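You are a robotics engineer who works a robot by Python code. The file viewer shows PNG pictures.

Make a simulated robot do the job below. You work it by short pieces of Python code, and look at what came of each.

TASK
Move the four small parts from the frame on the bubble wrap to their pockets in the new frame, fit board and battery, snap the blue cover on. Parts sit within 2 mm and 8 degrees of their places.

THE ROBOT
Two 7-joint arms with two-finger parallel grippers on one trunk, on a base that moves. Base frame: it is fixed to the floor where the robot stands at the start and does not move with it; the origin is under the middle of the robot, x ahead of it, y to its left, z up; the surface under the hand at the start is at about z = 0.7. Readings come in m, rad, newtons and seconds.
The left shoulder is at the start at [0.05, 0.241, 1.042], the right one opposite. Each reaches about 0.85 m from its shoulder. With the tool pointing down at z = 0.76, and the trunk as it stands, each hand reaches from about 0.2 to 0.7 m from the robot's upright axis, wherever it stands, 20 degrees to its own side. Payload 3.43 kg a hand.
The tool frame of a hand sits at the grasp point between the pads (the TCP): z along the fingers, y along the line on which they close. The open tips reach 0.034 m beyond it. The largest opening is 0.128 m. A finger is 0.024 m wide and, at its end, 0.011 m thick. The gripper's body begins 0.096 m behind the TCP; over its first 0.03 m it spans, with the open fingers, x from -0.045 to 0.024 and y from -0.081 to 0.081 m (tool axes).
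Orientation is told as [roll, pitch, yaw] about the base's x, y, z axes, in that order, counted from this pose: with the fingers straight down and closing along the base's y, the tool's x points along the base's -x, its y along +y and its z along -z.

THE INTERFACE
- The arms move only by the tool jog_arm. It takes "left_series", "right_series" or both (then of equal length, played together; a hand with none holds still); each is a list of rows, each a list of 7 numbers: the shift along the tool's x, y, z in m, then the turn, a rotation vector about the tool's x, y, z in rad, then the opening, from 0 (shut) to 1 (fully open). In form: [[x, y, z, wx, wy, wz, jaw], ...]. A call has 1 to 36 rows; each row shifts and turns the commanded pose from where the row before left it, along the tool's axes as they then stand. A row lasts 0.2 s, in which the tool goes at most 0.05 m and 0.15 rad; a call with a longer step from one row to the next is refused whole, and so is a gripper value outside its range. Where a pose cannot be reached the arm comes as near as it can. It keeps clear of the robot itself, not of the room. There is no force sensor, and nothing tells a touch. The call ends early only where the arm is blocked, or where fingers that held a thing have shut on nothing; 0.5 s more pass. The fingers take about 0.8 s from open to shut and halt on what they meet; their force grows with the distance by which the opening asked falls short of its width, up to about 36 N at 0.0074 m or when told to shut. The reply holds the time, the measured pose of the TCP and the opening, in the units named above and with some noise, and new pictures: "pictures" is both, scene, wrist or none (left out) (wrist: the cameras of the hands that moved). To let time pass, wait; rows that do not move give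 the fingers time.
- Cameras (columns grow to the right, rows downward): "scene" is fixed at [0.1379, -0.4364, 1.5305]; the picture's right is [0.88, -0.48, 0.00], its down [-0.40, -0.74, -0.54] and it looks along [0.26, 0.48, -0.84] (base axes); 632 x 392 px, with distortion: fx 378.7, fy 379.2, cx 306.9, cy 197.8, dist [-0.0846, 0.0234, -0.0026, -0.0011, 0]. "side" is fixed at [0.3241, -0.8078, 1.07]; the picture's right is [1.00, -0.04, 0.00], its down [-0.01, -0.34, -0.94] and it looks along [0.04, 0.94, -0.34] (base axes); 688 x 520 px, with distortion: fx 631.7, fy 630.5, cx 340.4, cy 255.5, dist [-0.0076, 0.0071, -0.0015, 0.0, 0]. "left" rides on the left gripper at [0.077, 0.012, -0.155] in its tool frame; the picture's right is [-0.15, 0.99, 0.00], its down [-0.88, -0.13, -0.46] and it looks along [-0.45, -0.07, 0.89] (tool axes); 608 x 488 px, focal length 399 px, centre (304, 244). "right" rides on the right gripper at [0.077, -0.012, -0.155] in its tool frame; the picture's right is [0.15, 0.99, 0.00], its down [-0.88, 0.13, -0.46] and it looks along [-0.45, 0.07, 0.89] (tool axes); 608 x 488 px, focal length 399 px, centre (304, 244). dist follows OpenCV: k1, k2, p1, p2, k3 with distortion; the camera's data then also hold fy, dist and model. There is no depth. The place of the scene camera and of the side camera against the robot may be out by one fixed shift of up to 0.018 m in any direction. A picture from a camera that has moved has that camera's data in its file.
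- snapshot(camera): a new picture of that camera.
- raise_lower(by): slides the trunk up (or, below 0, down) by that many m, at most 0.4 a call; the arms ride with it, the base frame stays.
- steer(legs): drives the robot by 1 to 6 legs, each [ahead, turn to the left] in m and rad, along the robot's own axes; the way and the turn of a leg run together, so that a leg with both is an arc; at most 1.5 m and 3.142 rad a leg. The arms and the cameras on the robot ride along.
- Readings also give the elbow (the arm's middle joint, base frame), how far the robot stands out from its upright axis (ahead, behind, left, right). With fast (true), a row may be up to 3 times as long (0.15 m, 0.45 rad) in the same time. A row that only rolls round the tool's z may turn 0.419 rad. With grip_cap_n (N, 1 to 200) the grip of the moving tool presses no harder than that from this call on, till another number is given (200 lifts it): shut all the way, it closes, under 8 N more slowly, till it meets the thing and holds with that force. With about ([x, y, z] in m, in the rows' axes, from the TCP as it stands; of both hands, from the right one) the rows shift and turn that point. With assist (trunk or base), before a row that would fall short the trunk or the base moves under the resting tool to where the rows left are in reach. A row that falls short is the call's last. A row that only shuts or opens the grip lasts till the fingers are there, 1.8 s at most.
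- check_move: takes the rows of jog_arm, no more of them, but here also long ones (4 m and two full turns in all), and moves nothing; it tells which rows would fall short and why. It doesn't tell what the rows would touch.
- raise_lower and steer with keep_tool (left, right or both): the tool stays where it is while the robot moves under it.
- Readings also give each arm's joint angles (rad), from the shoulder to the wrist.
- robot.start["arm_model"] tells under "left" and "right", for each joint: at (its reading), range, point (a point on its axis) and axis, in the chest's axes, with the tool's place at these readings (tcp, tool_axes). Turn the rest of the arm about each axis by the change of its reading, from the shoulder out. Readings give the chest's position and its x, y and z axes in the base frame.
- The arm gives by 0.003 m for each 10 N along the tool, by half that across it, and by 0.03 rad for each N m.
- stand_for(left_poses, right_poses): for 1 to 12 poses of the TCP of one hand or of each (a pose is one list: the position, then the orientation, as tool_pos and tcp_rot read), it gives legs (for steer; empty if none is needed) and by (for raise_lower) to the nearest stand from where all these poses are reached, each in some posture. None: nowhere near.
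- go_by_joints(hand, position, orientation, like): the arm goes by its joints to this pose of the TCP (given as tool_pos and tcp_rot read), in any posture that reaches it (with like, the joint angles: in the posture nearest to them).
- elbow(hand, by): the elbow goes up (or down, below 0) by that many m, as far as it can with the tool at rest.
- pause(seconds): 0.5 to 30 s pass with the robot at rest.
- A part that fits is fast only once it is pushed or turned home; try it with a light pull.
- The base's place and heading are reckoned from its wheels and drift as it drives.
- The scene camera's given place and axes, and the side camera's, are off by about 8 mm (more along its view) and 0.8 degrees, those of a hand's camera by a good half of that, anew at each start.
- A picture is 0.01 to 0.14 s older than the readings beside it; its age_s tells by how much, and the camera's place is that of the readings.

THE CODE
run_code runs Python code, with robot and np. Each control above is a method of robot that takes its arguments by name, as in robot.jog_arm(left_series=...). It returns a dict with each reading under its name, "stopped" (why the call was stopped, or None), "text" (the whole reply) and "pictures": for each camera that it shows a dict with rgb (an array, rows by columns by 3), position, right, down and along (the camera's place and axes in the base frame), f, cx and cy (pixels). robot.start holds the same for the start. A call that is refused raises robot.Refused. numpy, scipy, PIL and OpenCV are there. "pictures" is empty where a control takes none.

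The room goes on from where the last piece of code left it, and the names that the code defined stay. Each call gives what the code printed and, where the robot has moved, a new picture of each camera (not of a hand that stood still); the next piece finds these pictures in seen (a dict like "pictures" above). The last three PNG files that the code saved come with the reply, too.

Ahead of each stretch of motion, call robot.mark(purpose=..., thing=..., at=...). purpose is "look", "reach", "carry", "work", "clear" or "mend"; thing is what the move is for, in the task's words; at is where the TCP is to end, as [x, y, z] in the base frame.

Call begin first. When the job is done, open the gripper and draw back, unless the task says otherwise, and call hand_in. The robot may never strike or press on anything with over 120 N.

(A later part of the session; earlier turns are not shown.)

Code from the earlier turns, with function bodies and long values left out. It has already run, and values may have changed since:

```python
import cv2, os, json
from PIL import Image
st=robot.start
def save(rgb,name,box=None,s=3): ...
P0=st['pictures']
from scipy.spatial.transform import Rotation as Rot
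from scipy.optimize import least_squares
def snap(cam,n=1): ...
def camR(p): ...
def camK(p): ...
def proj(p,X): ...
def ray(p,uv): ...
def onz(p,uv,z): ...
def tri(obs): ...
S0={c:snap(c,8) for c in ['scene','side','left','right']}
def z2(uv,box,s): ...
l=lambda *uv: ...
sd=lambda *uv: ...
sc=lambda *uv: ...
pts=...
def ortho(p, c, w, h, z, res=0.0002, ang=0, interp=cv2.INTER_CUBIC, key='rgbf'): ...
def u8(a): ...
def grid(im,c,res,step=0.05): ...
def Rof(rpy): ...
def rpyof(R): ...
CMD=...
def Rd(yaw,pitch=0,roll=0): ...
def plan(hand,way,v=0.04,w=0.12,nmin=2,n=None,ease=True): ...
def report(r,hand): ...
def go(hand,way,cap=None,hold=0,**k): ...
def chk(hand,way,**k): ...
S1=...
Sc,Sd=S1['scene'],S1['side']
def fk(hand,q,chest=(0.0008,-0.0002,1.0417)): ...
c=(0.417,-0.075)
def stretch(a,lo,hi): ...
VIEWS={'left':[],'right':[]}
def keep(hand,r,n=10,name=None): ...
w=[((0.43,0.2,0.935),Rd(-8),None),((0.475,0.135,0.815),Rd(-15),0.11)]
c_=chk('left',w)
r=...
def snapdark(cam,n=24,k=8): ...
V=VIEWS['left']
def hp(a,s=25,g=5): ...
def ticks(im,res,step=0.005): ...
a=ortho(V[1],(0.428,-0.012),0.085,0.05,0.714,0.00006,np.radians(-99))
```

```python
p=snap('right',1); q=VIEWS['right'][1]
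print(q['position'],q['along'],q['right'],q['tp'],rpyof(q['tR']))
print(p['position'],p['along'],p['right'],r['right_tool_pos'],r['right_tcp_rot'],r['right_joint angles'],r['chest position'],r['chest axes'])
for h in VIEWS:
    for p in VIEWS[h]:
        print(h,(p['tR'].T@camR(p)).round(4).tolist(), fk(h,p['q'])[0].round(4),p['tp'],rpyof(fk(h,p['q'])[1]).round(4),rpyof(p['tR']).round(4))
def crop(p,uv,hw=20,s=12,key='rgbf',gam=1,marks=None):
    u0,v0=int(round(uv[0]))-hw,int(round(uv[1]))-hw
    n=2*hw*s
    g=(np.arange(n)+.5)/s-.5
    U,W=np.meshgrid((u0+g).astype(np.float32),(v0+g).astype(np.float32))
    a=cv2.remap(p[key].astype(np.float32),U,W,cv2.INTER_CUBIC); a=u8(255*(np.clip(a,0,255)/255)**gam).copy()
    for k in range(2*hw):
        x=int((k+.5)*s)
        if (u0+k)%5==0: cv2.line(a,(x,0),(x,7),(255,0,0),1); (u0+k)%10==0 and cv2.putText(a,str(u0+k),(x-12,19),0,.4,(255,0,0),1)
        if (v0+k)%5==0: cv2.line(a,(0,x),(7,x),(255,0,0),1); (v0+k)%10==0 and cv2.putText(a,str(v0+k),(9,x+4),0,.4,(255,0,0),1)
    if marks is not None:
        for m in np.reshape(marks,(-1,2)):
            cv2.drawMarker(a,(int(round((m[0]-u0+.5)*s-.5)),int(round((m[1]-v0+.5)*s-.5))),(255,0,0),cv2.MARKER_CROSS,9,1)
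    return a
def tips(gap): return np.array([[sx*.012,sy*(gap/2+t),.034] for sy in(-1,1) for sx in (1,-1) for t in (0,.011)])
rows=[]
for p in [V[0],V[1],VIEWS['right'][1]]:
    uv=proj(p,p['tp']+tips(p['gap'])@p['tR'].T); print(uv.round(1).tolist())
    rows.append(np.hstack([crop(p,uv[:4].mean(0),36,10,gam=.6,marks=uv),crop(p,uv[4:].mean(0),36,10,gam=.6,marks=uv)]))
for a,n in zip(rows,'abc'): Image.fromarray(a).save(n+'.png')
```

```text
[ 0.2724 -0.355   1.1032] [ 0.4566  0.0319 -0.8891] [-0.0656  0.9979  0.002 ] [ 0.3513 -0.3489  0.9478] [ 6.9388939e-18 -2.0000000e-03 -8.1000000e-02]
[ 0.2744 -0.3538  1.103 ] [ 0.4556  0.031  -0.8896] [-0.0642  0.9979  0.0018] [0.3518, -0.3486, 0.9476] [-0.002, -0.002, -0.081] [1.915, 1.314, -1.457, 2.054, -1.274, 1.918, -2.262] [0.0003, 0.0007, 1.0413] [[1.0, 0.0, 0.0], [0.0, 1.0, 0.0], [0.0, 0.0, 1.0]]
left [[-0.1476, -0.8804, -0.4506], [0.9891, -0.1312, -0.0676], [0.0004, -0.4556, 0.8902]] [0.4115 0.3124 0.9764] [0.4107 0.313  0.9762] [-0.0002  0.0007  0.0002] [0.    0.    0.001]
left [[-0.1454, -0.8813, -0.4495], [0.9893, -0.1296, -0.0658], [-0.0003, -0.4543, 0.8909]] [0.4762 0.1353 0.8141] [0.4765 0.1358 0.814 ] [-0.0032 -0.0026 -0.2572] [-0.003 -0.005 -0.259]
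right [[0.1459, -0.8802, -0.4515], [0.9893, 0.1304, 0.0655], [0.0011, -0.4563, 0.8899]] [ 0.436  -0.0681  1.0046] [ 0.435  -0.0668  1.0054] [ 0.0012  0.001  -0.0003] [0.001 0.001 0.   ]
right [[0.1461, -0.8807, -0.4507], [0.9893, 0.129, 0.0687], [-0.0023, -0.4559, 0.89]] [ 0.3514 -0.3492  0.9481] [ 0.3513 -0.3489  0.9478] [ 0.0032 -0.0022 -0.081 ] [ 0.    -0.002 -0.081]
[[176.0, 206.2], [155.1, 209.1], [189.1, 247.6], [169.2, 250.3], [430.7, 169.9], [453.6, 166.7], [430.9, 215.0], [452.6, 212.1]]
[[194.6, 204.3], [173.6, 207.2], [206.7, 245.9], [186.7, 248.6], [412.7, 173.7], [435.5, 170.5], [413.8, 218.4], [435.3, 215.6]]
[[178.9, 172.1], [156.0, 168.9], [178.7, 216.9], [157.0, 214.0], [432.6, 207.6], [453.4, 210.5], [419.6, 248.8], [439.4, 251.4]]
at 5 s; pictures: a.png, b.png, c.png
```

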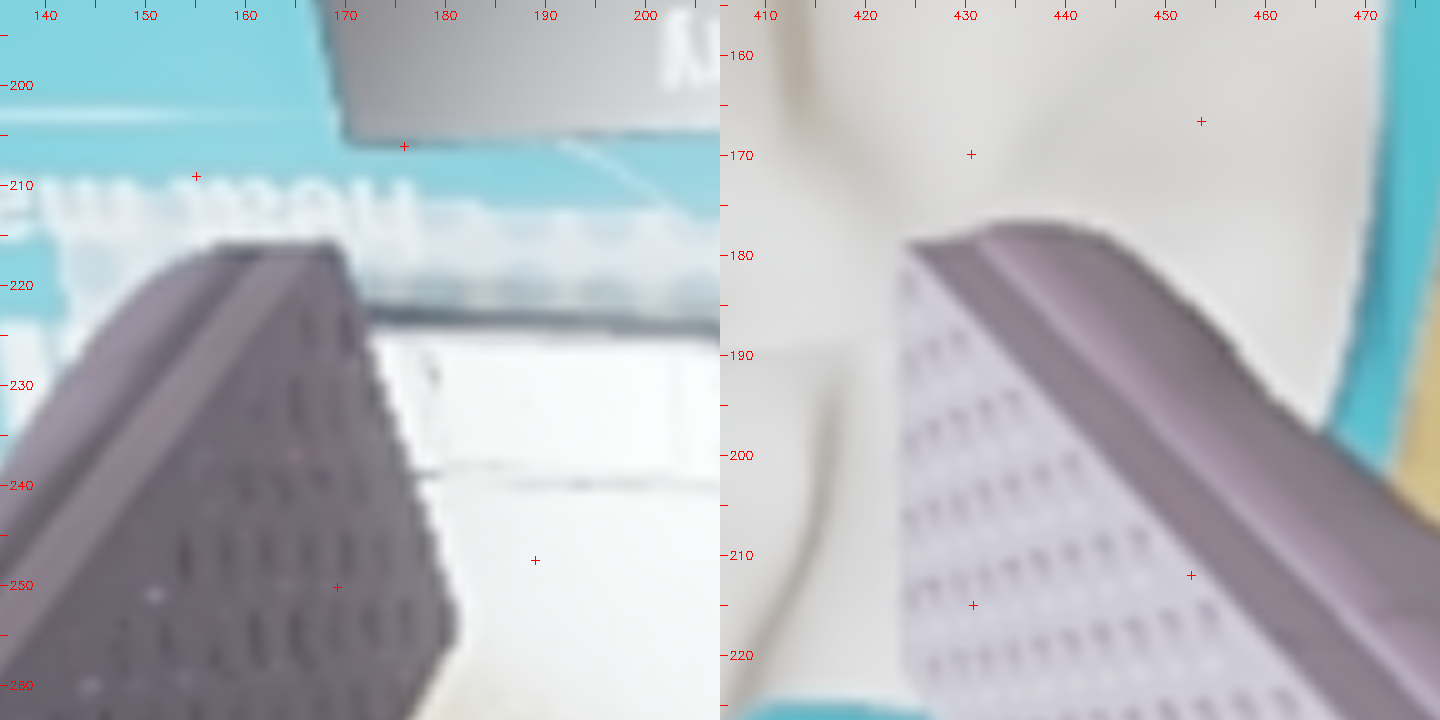

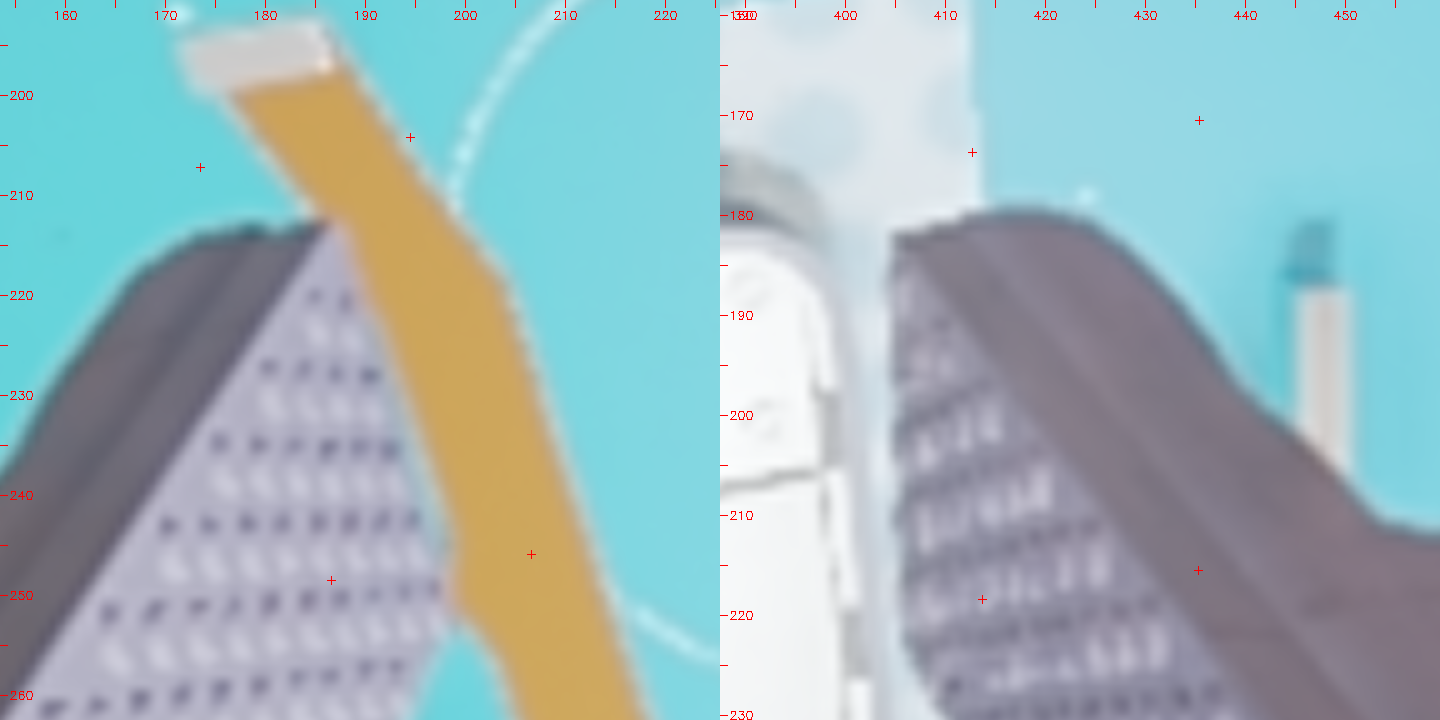

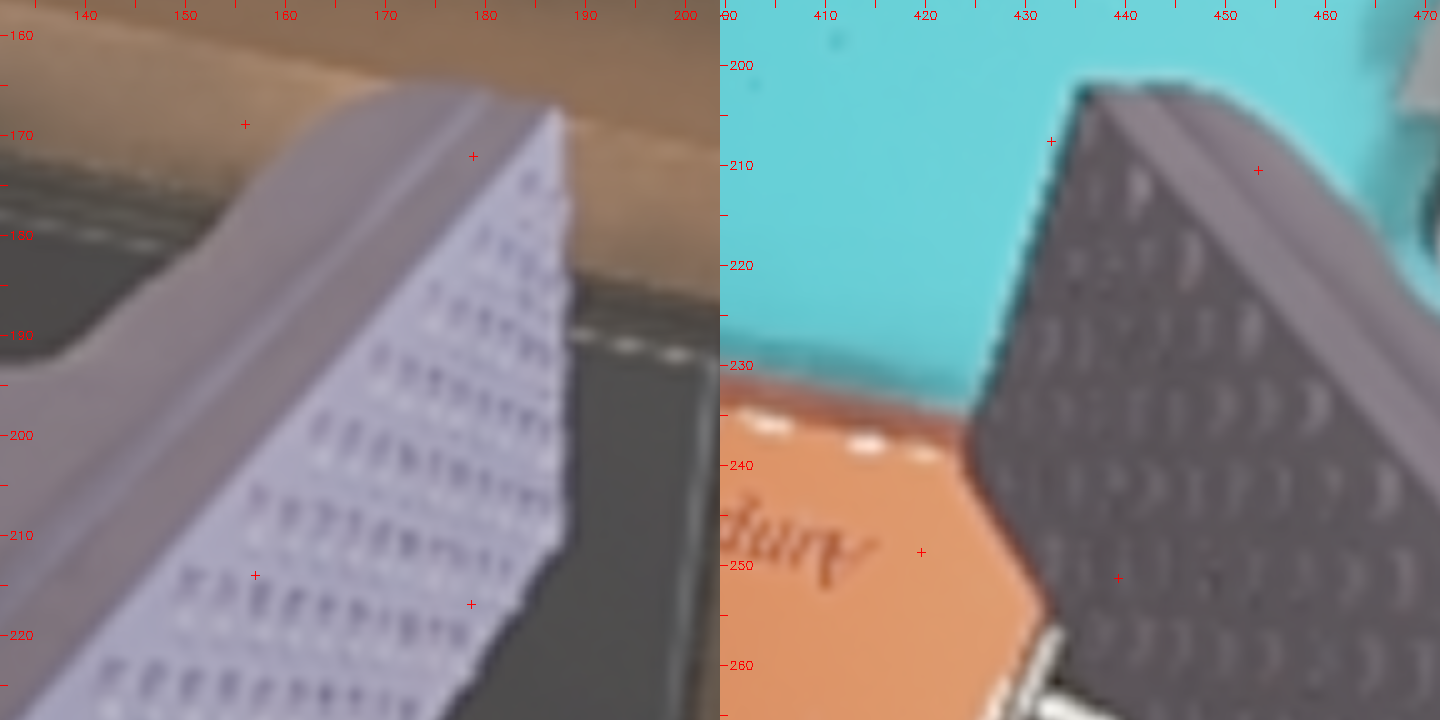

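```python
src=r'''
def rv2R(v): return cv2.Rodrigues(np.asarray(v,float))[0]
def R2rv(R): return Rot.from_matrix(R).as_rotvec()
def orth(R):
    U,_,Vt=np.linalg.svd(R); return U@Vt
def skew(v): return np.array([[0,-v[2],v[1]],[v[2],0,-v[0]],[-v[1],v[0],0]])
def setpose(p,c,R): p['position']=np.array(c); p['right'],p['down'],p['along']=R[:,0].copy(),R[:,1].copy(),R[:,2].copy()
def toolof(p):
    c,R=MOUNT[p['hand']]; Rt=camR(p)@R.T; return p['position']-Rt@c,Rt
def toolcam(hand):
    p={'f':399.,'cx':304.,'cy':244.}; setpose(p,*MOUNT[hand]); return p
def mkmask(p):
    m=np.full((488,608),255,np.uint8); tc=toolcam(p['hand']); g=p['gap']/2
    for s in (-1,1):
        P=[[sx*w,s*(g+t),z] for sx in(-1,1) for z,w,T in[(.036,.0135,.013),(0,.015,.02),(-.096,.017,.024)] for t in(-.001,T)]
        cv2.fillConvexPoly(m,cv2.convexHull(proj(tc,P).round().astype(np.int32)),0)
    b=[[0,392],[608,322],[608,488],[0,488]] if p['hand']=='left' else [[0,286],[608,352],[608,488],[0,488]]
    cv2.fillConvexPoly(m,np.array(b,np.int32),0)
    if p.get('held') is not None: cv2.fillConvexPoly(m,cv2.convexHull(proj(tc,p['held']).round().astype(np.int32)),0)
    m[:2]=0;m[:,:2]=0;m[:,-2:]=0
    return m
def addview(p):
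    h=p['hand']; c0,Rn=NOM[h]
    Rt2=orth(camR(p))@Rn.T
    Rt=orth(p['tR']+Rt2); t2=p['position']-Rt@c0
    p['meas']=((p['tp']+t2)/2,Rt); p['rawcam']=(p['position'].copy(),camR(p).copy())
    c,R=MOUNT[h]; setpose(p,p['meas'][0]+Rt@c,Rt@R)
    p['mask']=mkmask(p); p['id']=len(ALL); ALL.append(p)
    p['g']=np.log(p['rgbf'].astype(np.float32)@np.float32([.5,.3,.2])+20)
def patch(p,X,n,res,key='g'):
    g=np.arange(-n,n+1)*res; A,B=np.meshgrid(g,g)
    W=np.stack([X[0]+A,X[1]+B,np.full_like(A,X[2])],-1)
    if (X-p['position'])@p['along']<.05: return None,0
    uv=proj(p,W).astype(np.float32)
    return cv2.remap(p[key],uv[...,0],uv[...,1],cv2.INTER_CUBIC,borderMode=cv2.BORDER_REPLICATE),cv2.remap(p['mask'],uv[...,0],uv[...,1],cv2.INTER_NEAREST)
def mpp(p,X): return (X-p['position'])@p['along']/399
def match(f,p,sr=0.003,res=0.0003,n=18,thr=.8):
    q=ALL[f['ref']]; X=onz(q,f['obs'][f['ref']],f['X'][2])
    uv=proj(p,X)
    if not(0<uv[0]<607 and 0<uv[1]<487): return None
    k=int(sr/res)+1
    a,_=patch(q,X,n+4,res); b,mb=patch(p,X,n+k+4,res)
    if b is None: return None
    m1,m2=mpp(q,X)/res,mpp(p,X)/res; M=max(m1,m2)
    a=cv2.GaussianBlur(a,(0,0),np.sqrt((.75*M)**2-(.55*m1)**2))[4:-4,4:-4]; b=cv2.GaussianBlur(b,(0,0),np.sqrt((.75*M)**2-(.55*m2)**2))[4:-4,4:-4]; mb=mb[4:-4,4:-4]
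    c=cv2.matchTemplate(b-b.mean(),a-a.mean(),cv2.TM_CCOEFF_NORMED); _,mx,_,(i,j)=cv2.minMaxLoc(c)
    if mx<thr or i in(0,2*k) or j in(0,2*k) or mb[j:j+2*n+1,i:i+2*n+1].min()==0: return None
    w=c[j-1:j+2,i-1:i+2].astype(float); gr=np.array([w[1,2]-w[1,0],w[2,1]-w[0,1]])/2; hxy=(w[2,2]+w[0,0]-w[0,2]-w[2,0])/4
    H=np.array([[w[1,2]+w[1,0]-2*w[1,1],hxy],[hxy,w[2,1]+w[0,1]-2*w[1,1]]]); ev=np.linalg.eigvalsh(-H)
    if ev[0]<0.12*ev[1]: return None
    d=-np.linalg.solve(H,gr)
    if np.abs(d).max()>1: return None
    return proj(p,X+np.r_[(np.array([i,j])+d-k)*res,0])
def inrect(X,c,ang,hl,hw):
    d=np.asarray(X)[:2]-c; a=np.radians(ang); return abs(d@[np.cos(a),np.sin(a)])<hl and abs(d@[-np.sin(a),np.cos(a)])<hw
def group(X):
    for k,(c,ang,hl,hw,dz) in GROUPS.items():
        if inrect(X,c,ang,hl,hw): return k,dz
    return None,0
def detect(p,N=400,q=0.004):
    m=cv2.erode(p['mask'],np.ones((21,21),np.uint8))
    pts=cv2.goodFeaturesToTrack(cv2.GaussianBlur(p['g'],(0,0),1.0),N*3,q,7,mask=m,blockSize=7).reshape(-1,2); n=0
    for uv in pts:
        if ray(p,uv)[0,2]>-.5: continue
        g,dz=group(onz(p,uv,ZM+.002))
        if g is None or g in GONE or g[0]=='_': continue
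        X=onz(p,uv,ZM+dz)
        if FE and min(np.linalg.norm(f['X'][:2]-X[:2]) for f in FE)<0.005: continue
        FE.append({'X':X,'z0':X[2],'ref':p['id'],'obs':{p['id']:uv.astype(float)},'grp':g}); n+=1
    return n
def matchall(p,sr=0.003,**k):
    n=0
    for f in FE:
        if f['ref']==p['id']: continue
        f['obs'].pop(p['id'],None)
        if p['id']>=GONE.get(f['grp'],1e9): continue
        uv=match(f,p,sr,**k)
        if uv is not None: f['obs'][p['id']]=uv; n+=1
    return n
def pj(c,R,X):
    d=X-c; x=R.T@d; J=399/x[2]*np.array([[1,0,-x[0]/x[2]],[0,1,-x[1]/x[2]]])@R.T
    return 399*x[:2]/x[2]+[304,244],np.hstack([-J,J@skew(d)]),J
def ba(it=8,sp=.35,verbose=True,rob=1.5):
    F=[f for f in FE if len(f['obs'])>1]; nv=len(ALL); o=12+6*nv; N=o+3*len(F); hi={'left':0,'right':6}
    for _ in range(it):
        H=np.zeros((N,N)); g=np.zeros(N); es=[]
        def add(idx,J,r):
            H[np.ix_(idx,idx)]+=J.T@J; g[idx]+=J.T@r
        for h,i in hi.items():
            c,R=MOUNT[h]; W=np.diag([1/.003]*3+[1/.006]*3); ix=np.arange(i,i+6)
            add(ix,W,W@np.r_[c-NOM[h][0],R2rv(R@NOM[h][1].T)])
            for X,uv,s in TIPOBS[h]:
                u,Jc,_j=pj(c,R,np.array(X)); add(ix,Jc/s,(u-uv)/s)
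        for p in ALL:
            t,Rt=toolof(p); c,R=MOUNT[p['hand']]; i=hi[p['hand']]; j=12+6*p['id']
            r=np.r_[t-p['meas'][0],R2rv(Rt@p['meas'][1].T)]; S=skew(Rt@c); Z=np.zeros((3,3)); I=np.eye(3)
            J=np.block([[-Rt,-S@Rt,I,S],[Z,-Rt,Z,I]]); W=np.diag([1/.0004]*3+[1/.0014]*3)
            add(np.r_[i:i+6,j:j+6],W@J,W@r)
        for k,f in enumerate(F):
            kk=o+3*k; add(np.array([kk+2]),np.array([[1/.01]]),np.array([(f['X'][2]-f['z0'])/.01]) *0)
            for vid,uv in f['obs'].items():
                p=ALL[vid]; u,Jc,Jx=pj(p['position'],camR(p),f['X']); e=np.linalg.norm(u-uv); es.append(e)
                w=1/sp/np.sqrt(1+(e/sp/rob)**2); j=12+6*vid
                add(np.r_[j:j+6,kk:kk+3],np.hstack([Jc,Jx])*w,(u-uv)*w)
        d=-np.linalg.solve(H,g)
        for h,i in hi.items(): MOUNT[h]=(MOUNT[h][0]+d[i:i+3],rv2R(d[i+3:i+6])@MOUNT[h][1])
        for p in ALL:
            j=12+6*p['id']; setpose(p,p['position']+d[j:j+3],rv2R(d[j+3:j+6])@camR(p))
        for k,f in enumerate(F):
            f['X']=f['X']+d[o+3*k:o+3*k+3]
    for f in list(F):
        if abs(f['X'][2]-f['z0'])>.03: FE[:]=[x for x in FE if x is not f]
    if verbose:
        C=np.sqrt(np.diag(np.linalg.solve(H,np.eye(N)[:,:12])[:12]))
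        print('feat',len(F),'obs',len(es),'med px',np.median(es).round(3),'p90',np.percentile(es,90).round(2))
        for h,i in hi.items(): print(h,'mount mm',((MOUNT[h][0]-NOM[h][0])*1e3).round(2),'mrad',(R2rv(MOUNT[h][1]@NOM[h][1].T)*1e3).round(1),'sd',(C[i:i+6]*1e3).round(2))
def zs():
    for g in GROUPS:
        z=[f['X'][2] for f in FE if f['grp']==g and len(f['obs'])>1]
        if z: print(g,len(z),np.percentile(z,[10,25,50,75,90]).round(4))
'''
exec(src)
Rl=orth(np.array([[-0.1462,-0.8807,-0.4505],[0.9893,-0.1302,-0.0666],[0,-0.4554,0.8903]])); Mi=np.diag([1,-1.,1])
NOM={'left':(np.array([.077,.0116,-.1553]),Rl),'right':(np.array([.077,-.0116,-.1553]),Mi@Rl@np.diag([-1,1,1.]))}
MOUNT=dict(NOM); ALL=[]; FE=[]; GONE={}; ZM=0.710
def tipobs(gap,uvs,s=1.0): return [([sx*.0112,sy*gap/2,.034],np.array(uv),s) for (sx,sy),uv in zip([(1,-1),(-1,-1),(1,1),(-1,1)],uvs) if uv is not None]
TIPOBS={'left':tipobs(.128,[(169.6,215.6),(181.5,255.5),(424.2,178.7),(423.6,222)])+tipobs(.1098,[(187.2,212.5),(199.3,252),(404.7,181.6),(405.3,223.5)]),
        'right':tipobs(.128,[(187.8,167),(188.3,210),(435.2,201.8),(423.4,239.5)])}
GROUPS={'new':((.417,-.075),-99,.092,.044,.004),'board':((.548,.045),-10,.034,.034,.002),'_flex':((.49,.047),0,.045,.016,0),'bat':((.447,.188),-6,.039,.044,.004),
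 '_parts':((.575,.145),-10,.06,.028,.006),'old':((.577,.14),-10,.088,.044,.006),'cover':((.365,-.32),-5,.088,.044,.02),'_fan':((.5,.35),0,.08,.09,0),'box':((.46,-.25),-9,.2,.14,.015),'mat':((.53,.05),-9,.165,.36,0)}
GROUPS={'mat2':((.40,-.205),-9,.06,.045,0),**GROUPS}
for p in [V[0],VIEWS['right'][0],VIEWS['right'][1],V[1]]: addview(p)
ba(3,verbose=False)
for p in ALL: p['mask']=mkmask(p)
for i in [3,2,1]: print(detect(ALL[i]))
for sr in [.007,.003,.002]:
    print([matchall(p,sr) for p in ALL]); ba(8,rob=3 if sr>.005 else 1.5)
zs()
for p in ALL: print(p['hand'],((toolof(p)[0]-p['meas'][0])*1e3).round(2),(R2rv(toolof(p)[1]@p['meas'][1].T)*1e3).round(1))
def showfe(p,name):
    a=cv2.resize(p['rgb'],None,fx=2,fy=2); a[cv2.resize(p['mask'],None,fx=2,fy=2)==0]//=2
    for f in FE:
        if p['id'] in f['obs'] and len(f['obs'])>1:
            u=(f['obs'][p['id']]*2+.5).round().astype(int); cv2.circle(a,tuple(map(int,u)),2,(255,0,0),-1); cv2.putText(a,'%.0f'%((f['X'][2]-.7)*1e3),(int(u[0])+2,int(u[1])),0,.35,(255,255,0),1)
    Image.fromarray(a).save(name)
showfe(ALL[3],'a.png');showfe(ALL[1],'b.png')
```

```text
204
145
187
[44, 45, 33, 4]
feat 120 obs 246 med px 0.061 p90 0.31
left mount mm [3.29 2.31 1.37] mrad [-5.8 -1.4 -2.6] sd [0.65 0.53 0.58 2.27 3.24 1.73]
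right mount mm [-1.92 -4.54 -4.7 ] mrad [-6.9  1.8  2.4] sd [0.69 0.54 0.67 2.07 2.82 1.65]
[44, 74, 34, 4]
feat 132 obs 288 med px 0.085 p90 0.34
left mount mm [2.86 1.88 1.54] mrad [-7.7  0.2 -2.7] sd [0.65 0.53 0.57 2.29 3.22 1.69]
right mount mm [-1.47 -4.34 -5.18] mrad [-6.3  0.6  3.1] sd [0.69 0.54 0.66 2.07 2.8  1.62]
[43, 70, 31, 4]
feat 123 obs 271 med px 0.078 p90 0.28
left mount mm [2.75 1.7  1.62] mrad [-8.5  0.6 -2.8] sd [0.65 0.54 0.57 2.31 3.23 1.7 ]
right mount mm [-1.23 -4.42 -5.41] mrad [-6.5 -0.1  3.1] sd [0.69 0.54 0.66 2.08 2.8  1.62]
mat2 18 [0.6984 0.6985 0.6986 0.6988 0.7099]
new 20 [0.7043 0.7046 0.7073 0.7081 0.7147]
bat 23 [0.7026 0.704  0.7043 0.7045 0.7047]
old 1 [0.7059 0.7059 0.7059 0.7059 0.7059]
box 46 [0.7101 0.7106 0.7113 0.7117 0.7119]
mat 15 [0.6998 0.7002 0.7006 0.7084 0.7096]
left [0.07 0.12 0.05] [-0.5  0.1  0.8]
right [ 0.02  0.02 -0.3 ] [ 0.4 -0.1  1. ]
right [-0.09 -0.01  0.18] [ 0.2  0.2 -1.1]
left [-0.   -0.12  0.07] [ 0.5 -0.4  0. ]
at 5 s; pictures: a.png, b.png
```

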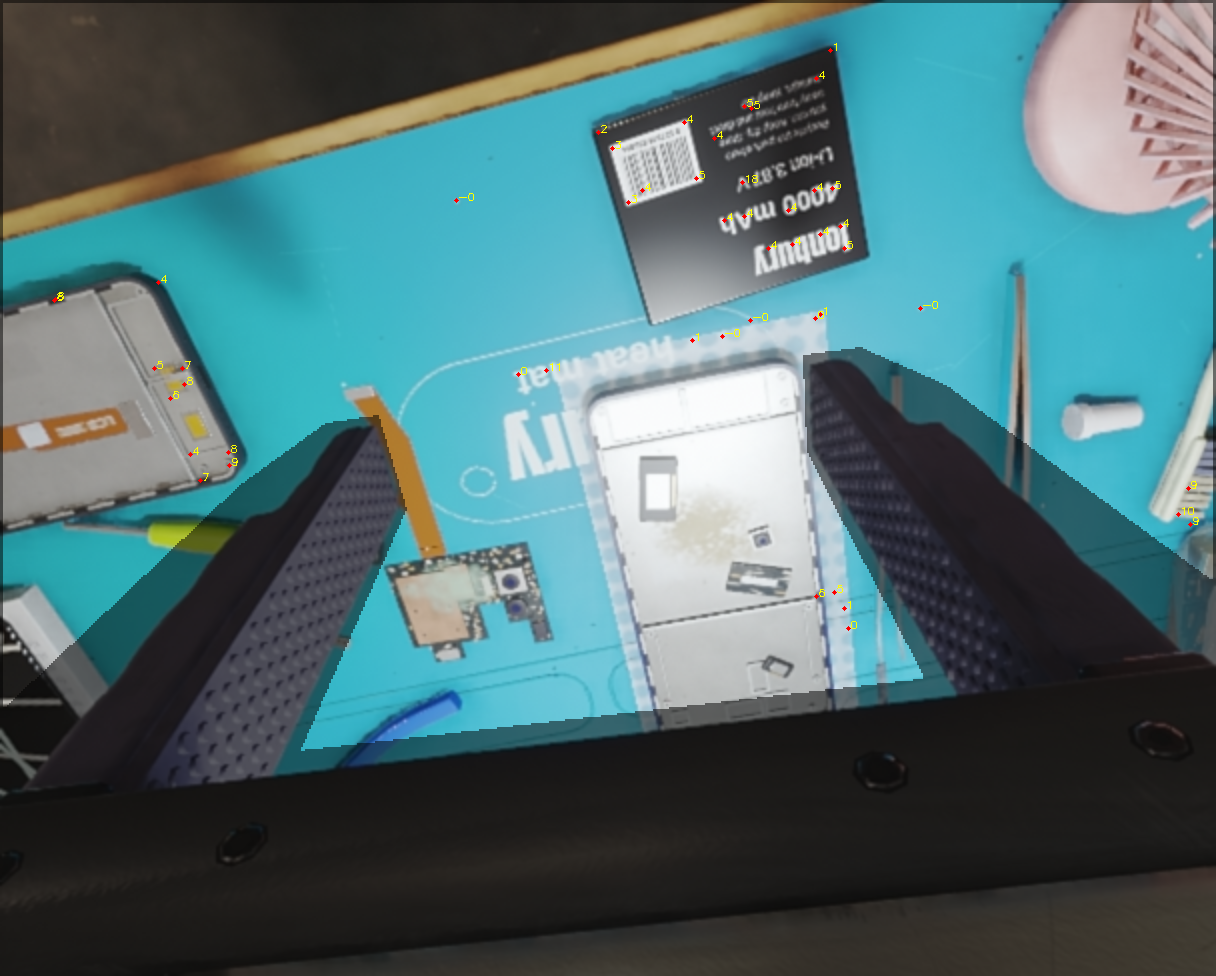

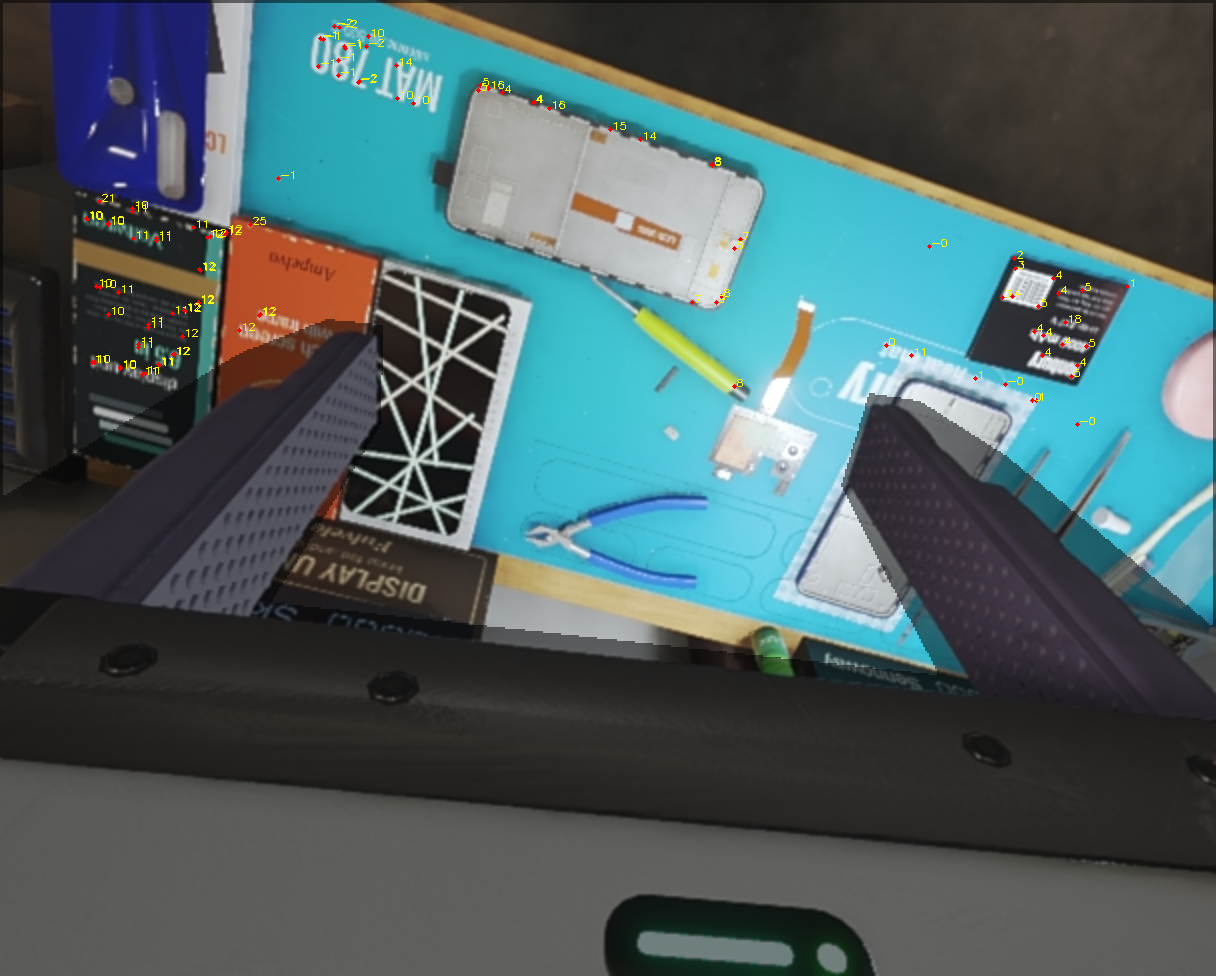

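```python
ZM=0.700; FE[:]=[]
GROUPS['box']=((.46,-.25),-9,.2,.14,.012); GROUPS['cover']=((.365,-.32),-5,.088,.044,.015)
for i in [3,2,1]: print(detect(ALL[i]))
for sr in [.003,.002,.0015]:
    print([matchall(p,sr) for p in ALL]); ba(8)
zs()
for p in ALL: print(p['hand'],((toolof(p)[0]-p['meas'][0])*1e3).round(2),(R2rv(toolof(p)[1]@p['meas'][1].T)*1e3).round(1))
showfe(ALL[3],'a.png')
PT={k:tri(o[:2]) for k,o in pts.items()}
for k in PT: print(k,PT[k][0].round(4),PT[k][1])
S2={c:snap(c,4) for c in ['scene','side']}
def tipsw(p,w=.012):
    t,R=toolof(p); return t+np.array([[sx*w,sy*(p['gap']/2+th),.034] for sy in(-1,1) for sx in (1,-1) for th in (0,.011)])@R.T
im=[]
for s,p in [(S0['side'],ALL[0]),(S0['side'],ALL[1]),(S2['side'],ALL[2]),(S2['side'],ALL[3])]:
    uv=proj(s,tipsw(p)); im.append(crop(s,uv[:4].mean(0),30,10,gam=.7,marks=uv[[1,3]]))
Image.fromarray(np.vstack([np.hstack(im[:2]),np.hstack(im[2:])])).save('b.png')
im=[]
for s,p in [(S0['scene'],ALL[0]),(S0['scene'],ALL[1]),(S2['scene'],ALL[2]),(S2['scene'],ALL[3])]:
    uv=proj(s,tipsw(p)); im.append(crop(s,uv[4:].mean(0) if p is ALL[2] else uv.mean(0),36,9,gam=.7,marks=uv))
Image.fromarray(np.vstack([np.hstack(im[:2]),np.hstack(im[2:])])).save('c.png')
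```

```text
207
141
125
[43, 132, 20, 2]
feat 175 obs 372 med px 0.07 p90 0.23
left mount mm [2.75 1.53 1.68] mrad [-9.4  0.5 -2.8] sd [0.6  0.53 0.56 2.27 3.01 1.61]
right mount mm [-0.97 -4.67 -5.52] mrad [-7.2 -1.1  2.1] sd [0.65 0.52 0.64 1.95 2.67 1.55]
[40, 134, 20, 2]
feat 173 obs 369 med px 0.068 p90 0.24
left mount mm [2.67 1.56 1.62] mrad [-9.1  1.  -3.1] sd [0.6  0.53 0.56 2.29 3.01 1.6 ]
right mount mm [-1.   -4.63 -5.45] mrad [-7.  -1.1  2. ] sd [0.65 0.52 0.64 1.98 2.67 1.55]
[40, 133, 20, 2]
feat 173 obs 368 med px 0.069 p90 0.23
left mount mm [2.68 1.56 1.62] mrad [-9.1  1.  -3.1] sd [0.6  0.53 0.56 2.3  3.02 1.6 ]
right mount mm [-1.01 -4.63 -5.44] mrad [-7.  -1.1  2.1] sd [0.65 0.52 0.64 1.98 2.68 1.55]
mat2 20 [0.6985 0.6985 0.6986 0.6988 0.6989]
new 26 [0.7037 0.7044 0.7047 0.7064 0.7071]
board 5 [0.7018 0.7026 0.703  0.7034 0.7038]
bat 38 [0.7031 0.7035 0.7042 0.7044 0.7046]
old 1 [0.7061 0.7061 0.7061 0.7061 0.7061]
cover 5 [0.7129 0.7132 0.7134 0.7141 0.7148]
box 47 [0.7099 0.7105 0.7118 0.7122 0.7129]
mat 31 [0.6998 0.6999 0.7001 0.7005 0.702 ]
left [0.11 0.06 0.03] [-0.5 -0.   0.5]
right [-0.   -0.02 -0.33] [0.2 0.2 0.5]
right [-0.11 -0.01  0.23] [ 0.2 -0.1 -0.5]
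left [-0.   -0.02  0.08] [ 0.5 -0.3  0.3]
chip [ 0.5496 -0.0129  0.7015] [array([ 0. , -0.1]), array([0. , 0.1])]
rod [ 0.5151 -0.022   0.7015] [array([-0. ,  0.2]), array([-0.1, -0.2])]
conn [0.4587 0.0515 0.7008] [array([ 0., -0.]), array([0., 0.])]
bat1 [0.4754 0.1549 0.704 ] [array([-0. ,  0.2]), array([-0.1, -0.2])]
bat2 [0.483  0.2283 0.7033] [array([-0. ,  0.3]), array([-0.1, -0.4])]
bat3 [0.4204 0.2343 0.7014] [array([ 0., -0.]), array([0., 0.])]
bat4 [0.4141 0.1609 0.7019] [array([ 0.1, -0.4]), array([0.1, 0.4])]
at 5 s; pictures: a.png, b.png, c.png
```

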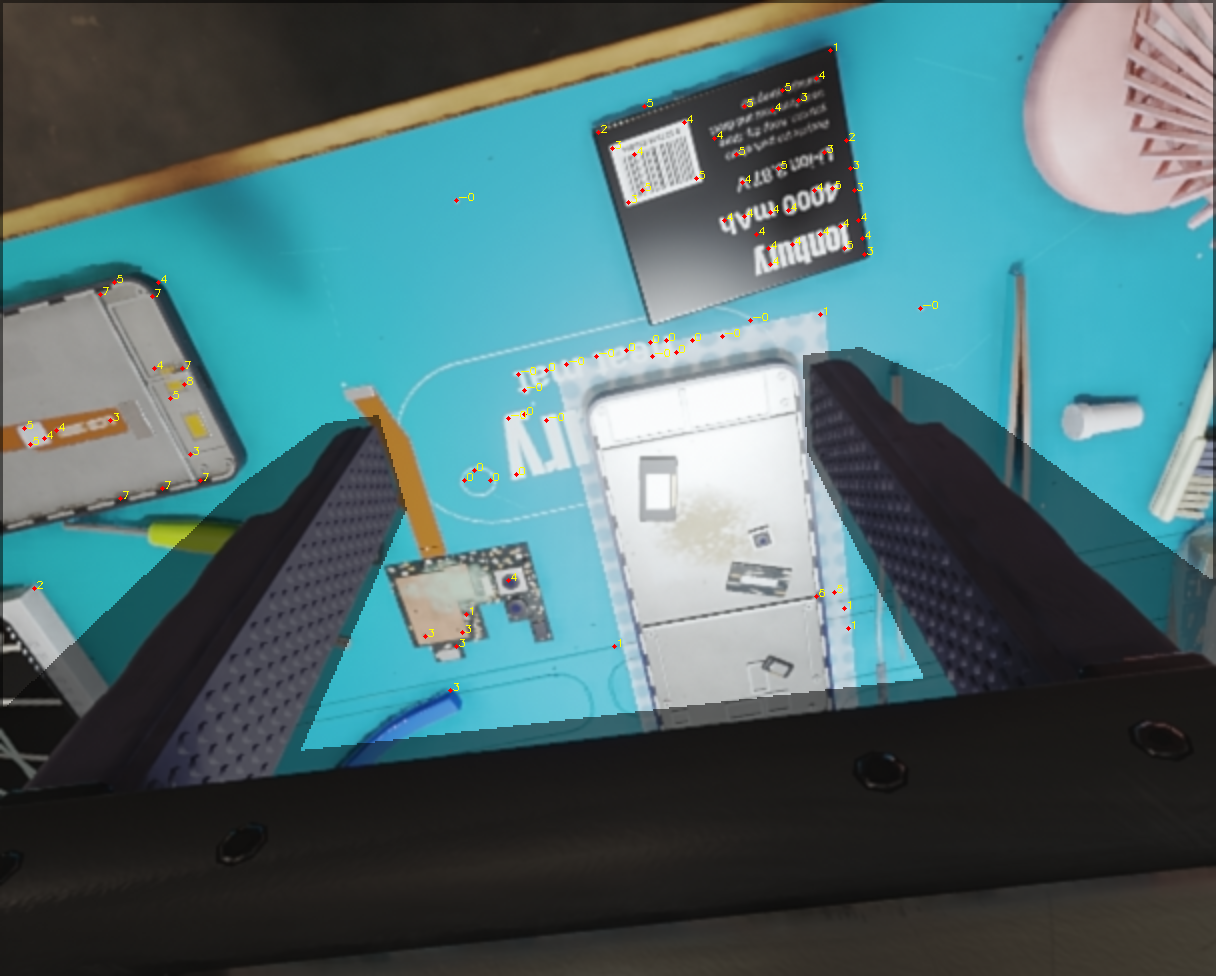

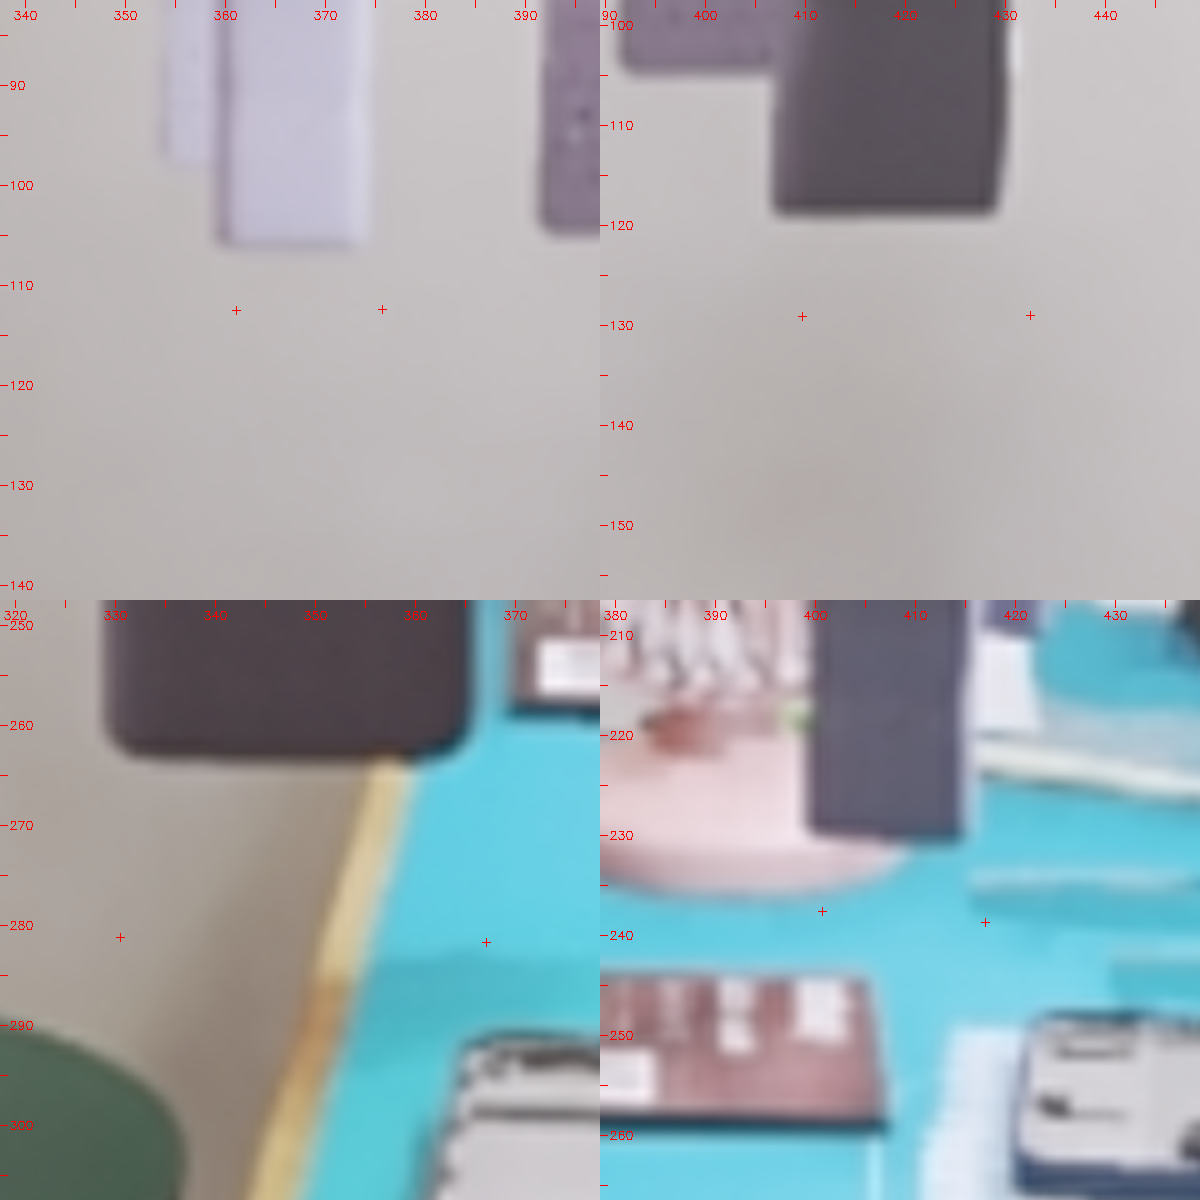

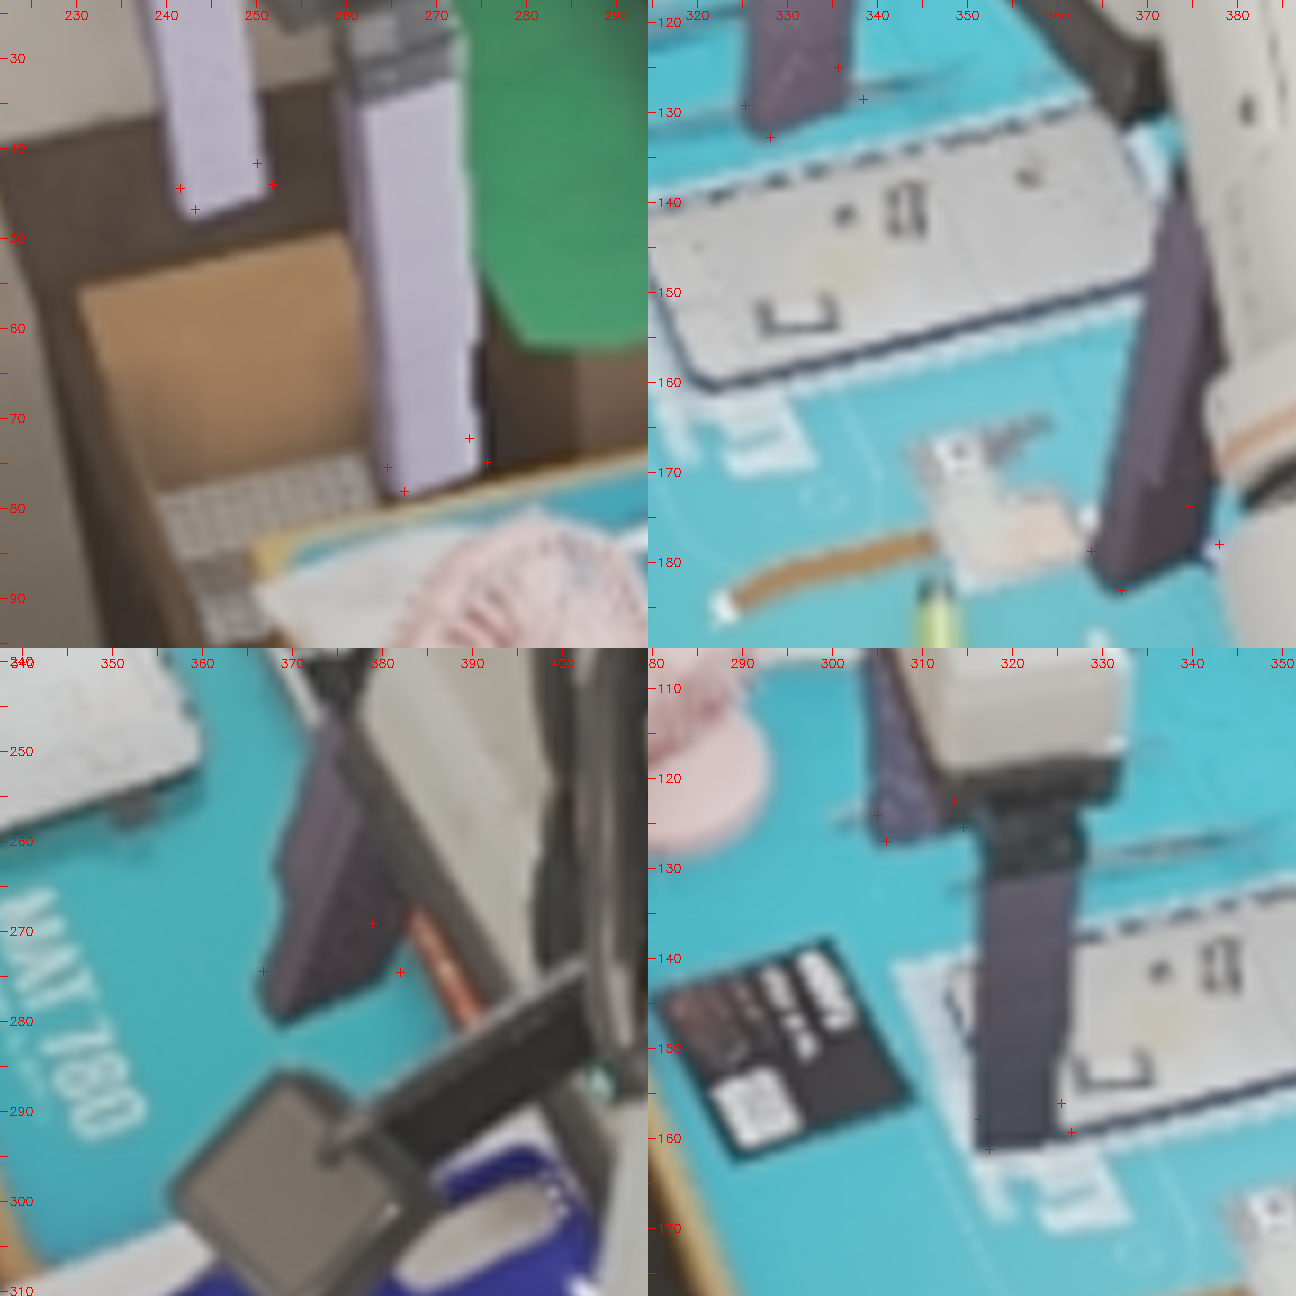

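```python
obsS=[];obsC=[]
for p,a,b in [(ALL[0],(359.8,106.1),(374.3,106)),(ALL[1],(407,119),(429.6,118.9)),(ALL[2],(329,263.3),(365.6,263.7)),(ALL[3],(399.3,229.9),(415.3,231))]:
    T=tipsw(p); obsS+=[(T[1],a),(T[3],b)]
for p,d in [(ALL[0],{1:(265.5,79),3:(275,75.8),4:(242.5,48.2),6:(251,45.2)}),(ALL[1],{1:(366.7,183.8),4:(327.5,133.5),6:(337.6,129.3)}),(ALL[2],{4:(368.6,281),6:(381,275.5)}),(ALL[3],{1:(316.8,161.8)})]:
    T=tipsw(p); obsC+=[(T[k],v) for k,v in d.items()]
for k in ['chip','rod','conn','bat1','bat2']:
    obsS.append((PT[k][0],pts[k][2][1])); obsC.append((PT[k][0],pts[k][3][1]))
FIX={}
for nm,ob in [('side',obsS),('scene',obsC)]:
    p0=P0[nm]
    def mk(x):
        p=dict(p0); setpose(p,p0['position']+x[:3],rv2R(x[3:])@orth(camR(p0))); return p
    s=least_squares(lambda x:np.r_[(proj(mk(x),[o[0] for o in ob])-[o[1] for o in ob]).ravel()/.5,x[:3]/.015,x[3:]/.015],np.zeros(6),x_scale=.001)
    FIX[nm]=(mk(s.x)['position'],camR(mk(s.x))); print(nm,(s.x*1e3).round(1),(s.fun[:-6]*.5).round(1))
def fsnap(nm,n=4):
    p=snap(nm,n); setpose(p,*FIX[nm]); return p
for S in [S0,S1,S2]:
    for nm in FIX: setpose(S[nm],*FIX[nm])
X,e=tri([(Sc,(371,38.5)),(Sd,(514,52))]);print('bulb eq',X,e); BULB=X
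d=ray(Sd,(511,90))[0];BZ=(Sd['position']+d*(X[1]-Sd['position'][1])/d[1])[2];print('bulb bottom',BZ)
print('fan top',tri([(Sc,(280.5,82)),(Sd,(393,159.5))]))
print('green bottle',tri([(Sc,(220+863/5,655/5)),(Sd,(560,240))]))
print('box corner',tri([(Sc,(220+876/5,462/5)),(Sd,(300+1040/4,617/4))]))
c=(0.583,0.145)
a=np.hstack([ticks(ortho(p,c,0.09,0.18,0.7075,0.00012,np.radians(-11)),0.00012) for p in [ALL[3],ALL[0]]])
Image.fromarray(a).save('a.png')
save(S2['side']['rgb'],'b.png',(370,0,550,150),7)
save(S2['scene']['rgb'],'c.png',(240,0,400,130),7)
```

```text
side [ -0.3 -12.7  -7.1  -1.9  -0.4  -1.9] [-0.2 -0.2 -0.2 -0.2  0.4  0.4  0.2  0.4  0.3 -0.1 -0.5 -0.1 -0.5 -0.6
 -0.4 -0.7  0.5 -0.   0.1  0.1  0.1  0.4  0.2  0.3 -0.1  0.4]
scene [-3.6  0.1 -0.7  0.3 -8.5 -1.3] [ 0.2 -0.  -0.1 -0.  -0.1 -0.6  0.  -0.3 -0.4  0.2 -0.1  0.2  0.1  0.2
  0.3 -0.3  0.  -0.2 -0.6  0.4  0.2  0.1  0.2 -0.6  0.2  0.3  0.4  0.1
 -0.   0.5]
bulb eq [0.62256786 0.15103565 1.03014417] [array([-0.5,  0.4]), array([ 0.9, -0.5])]
bulb bottom 0.9746738723353648
fan top (array([0.47174614, 0.32536825, 0.8372663 ]), [array([-1.3,  1. ]), array([ 2.2, -1. ])])
green bottle (array([0.69970581, 0.08596681, 0.75621526]), [array([-0.2,  0.1]), array([ 0.3, -0.1])])
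box corner (array([0.6901806 , 0.10317508, 0.88557622]), [array([-0.1,  0. ]), array([ 0.1, -0.1])])
at 5 s; pictures: a.png, b.png, c.png
```

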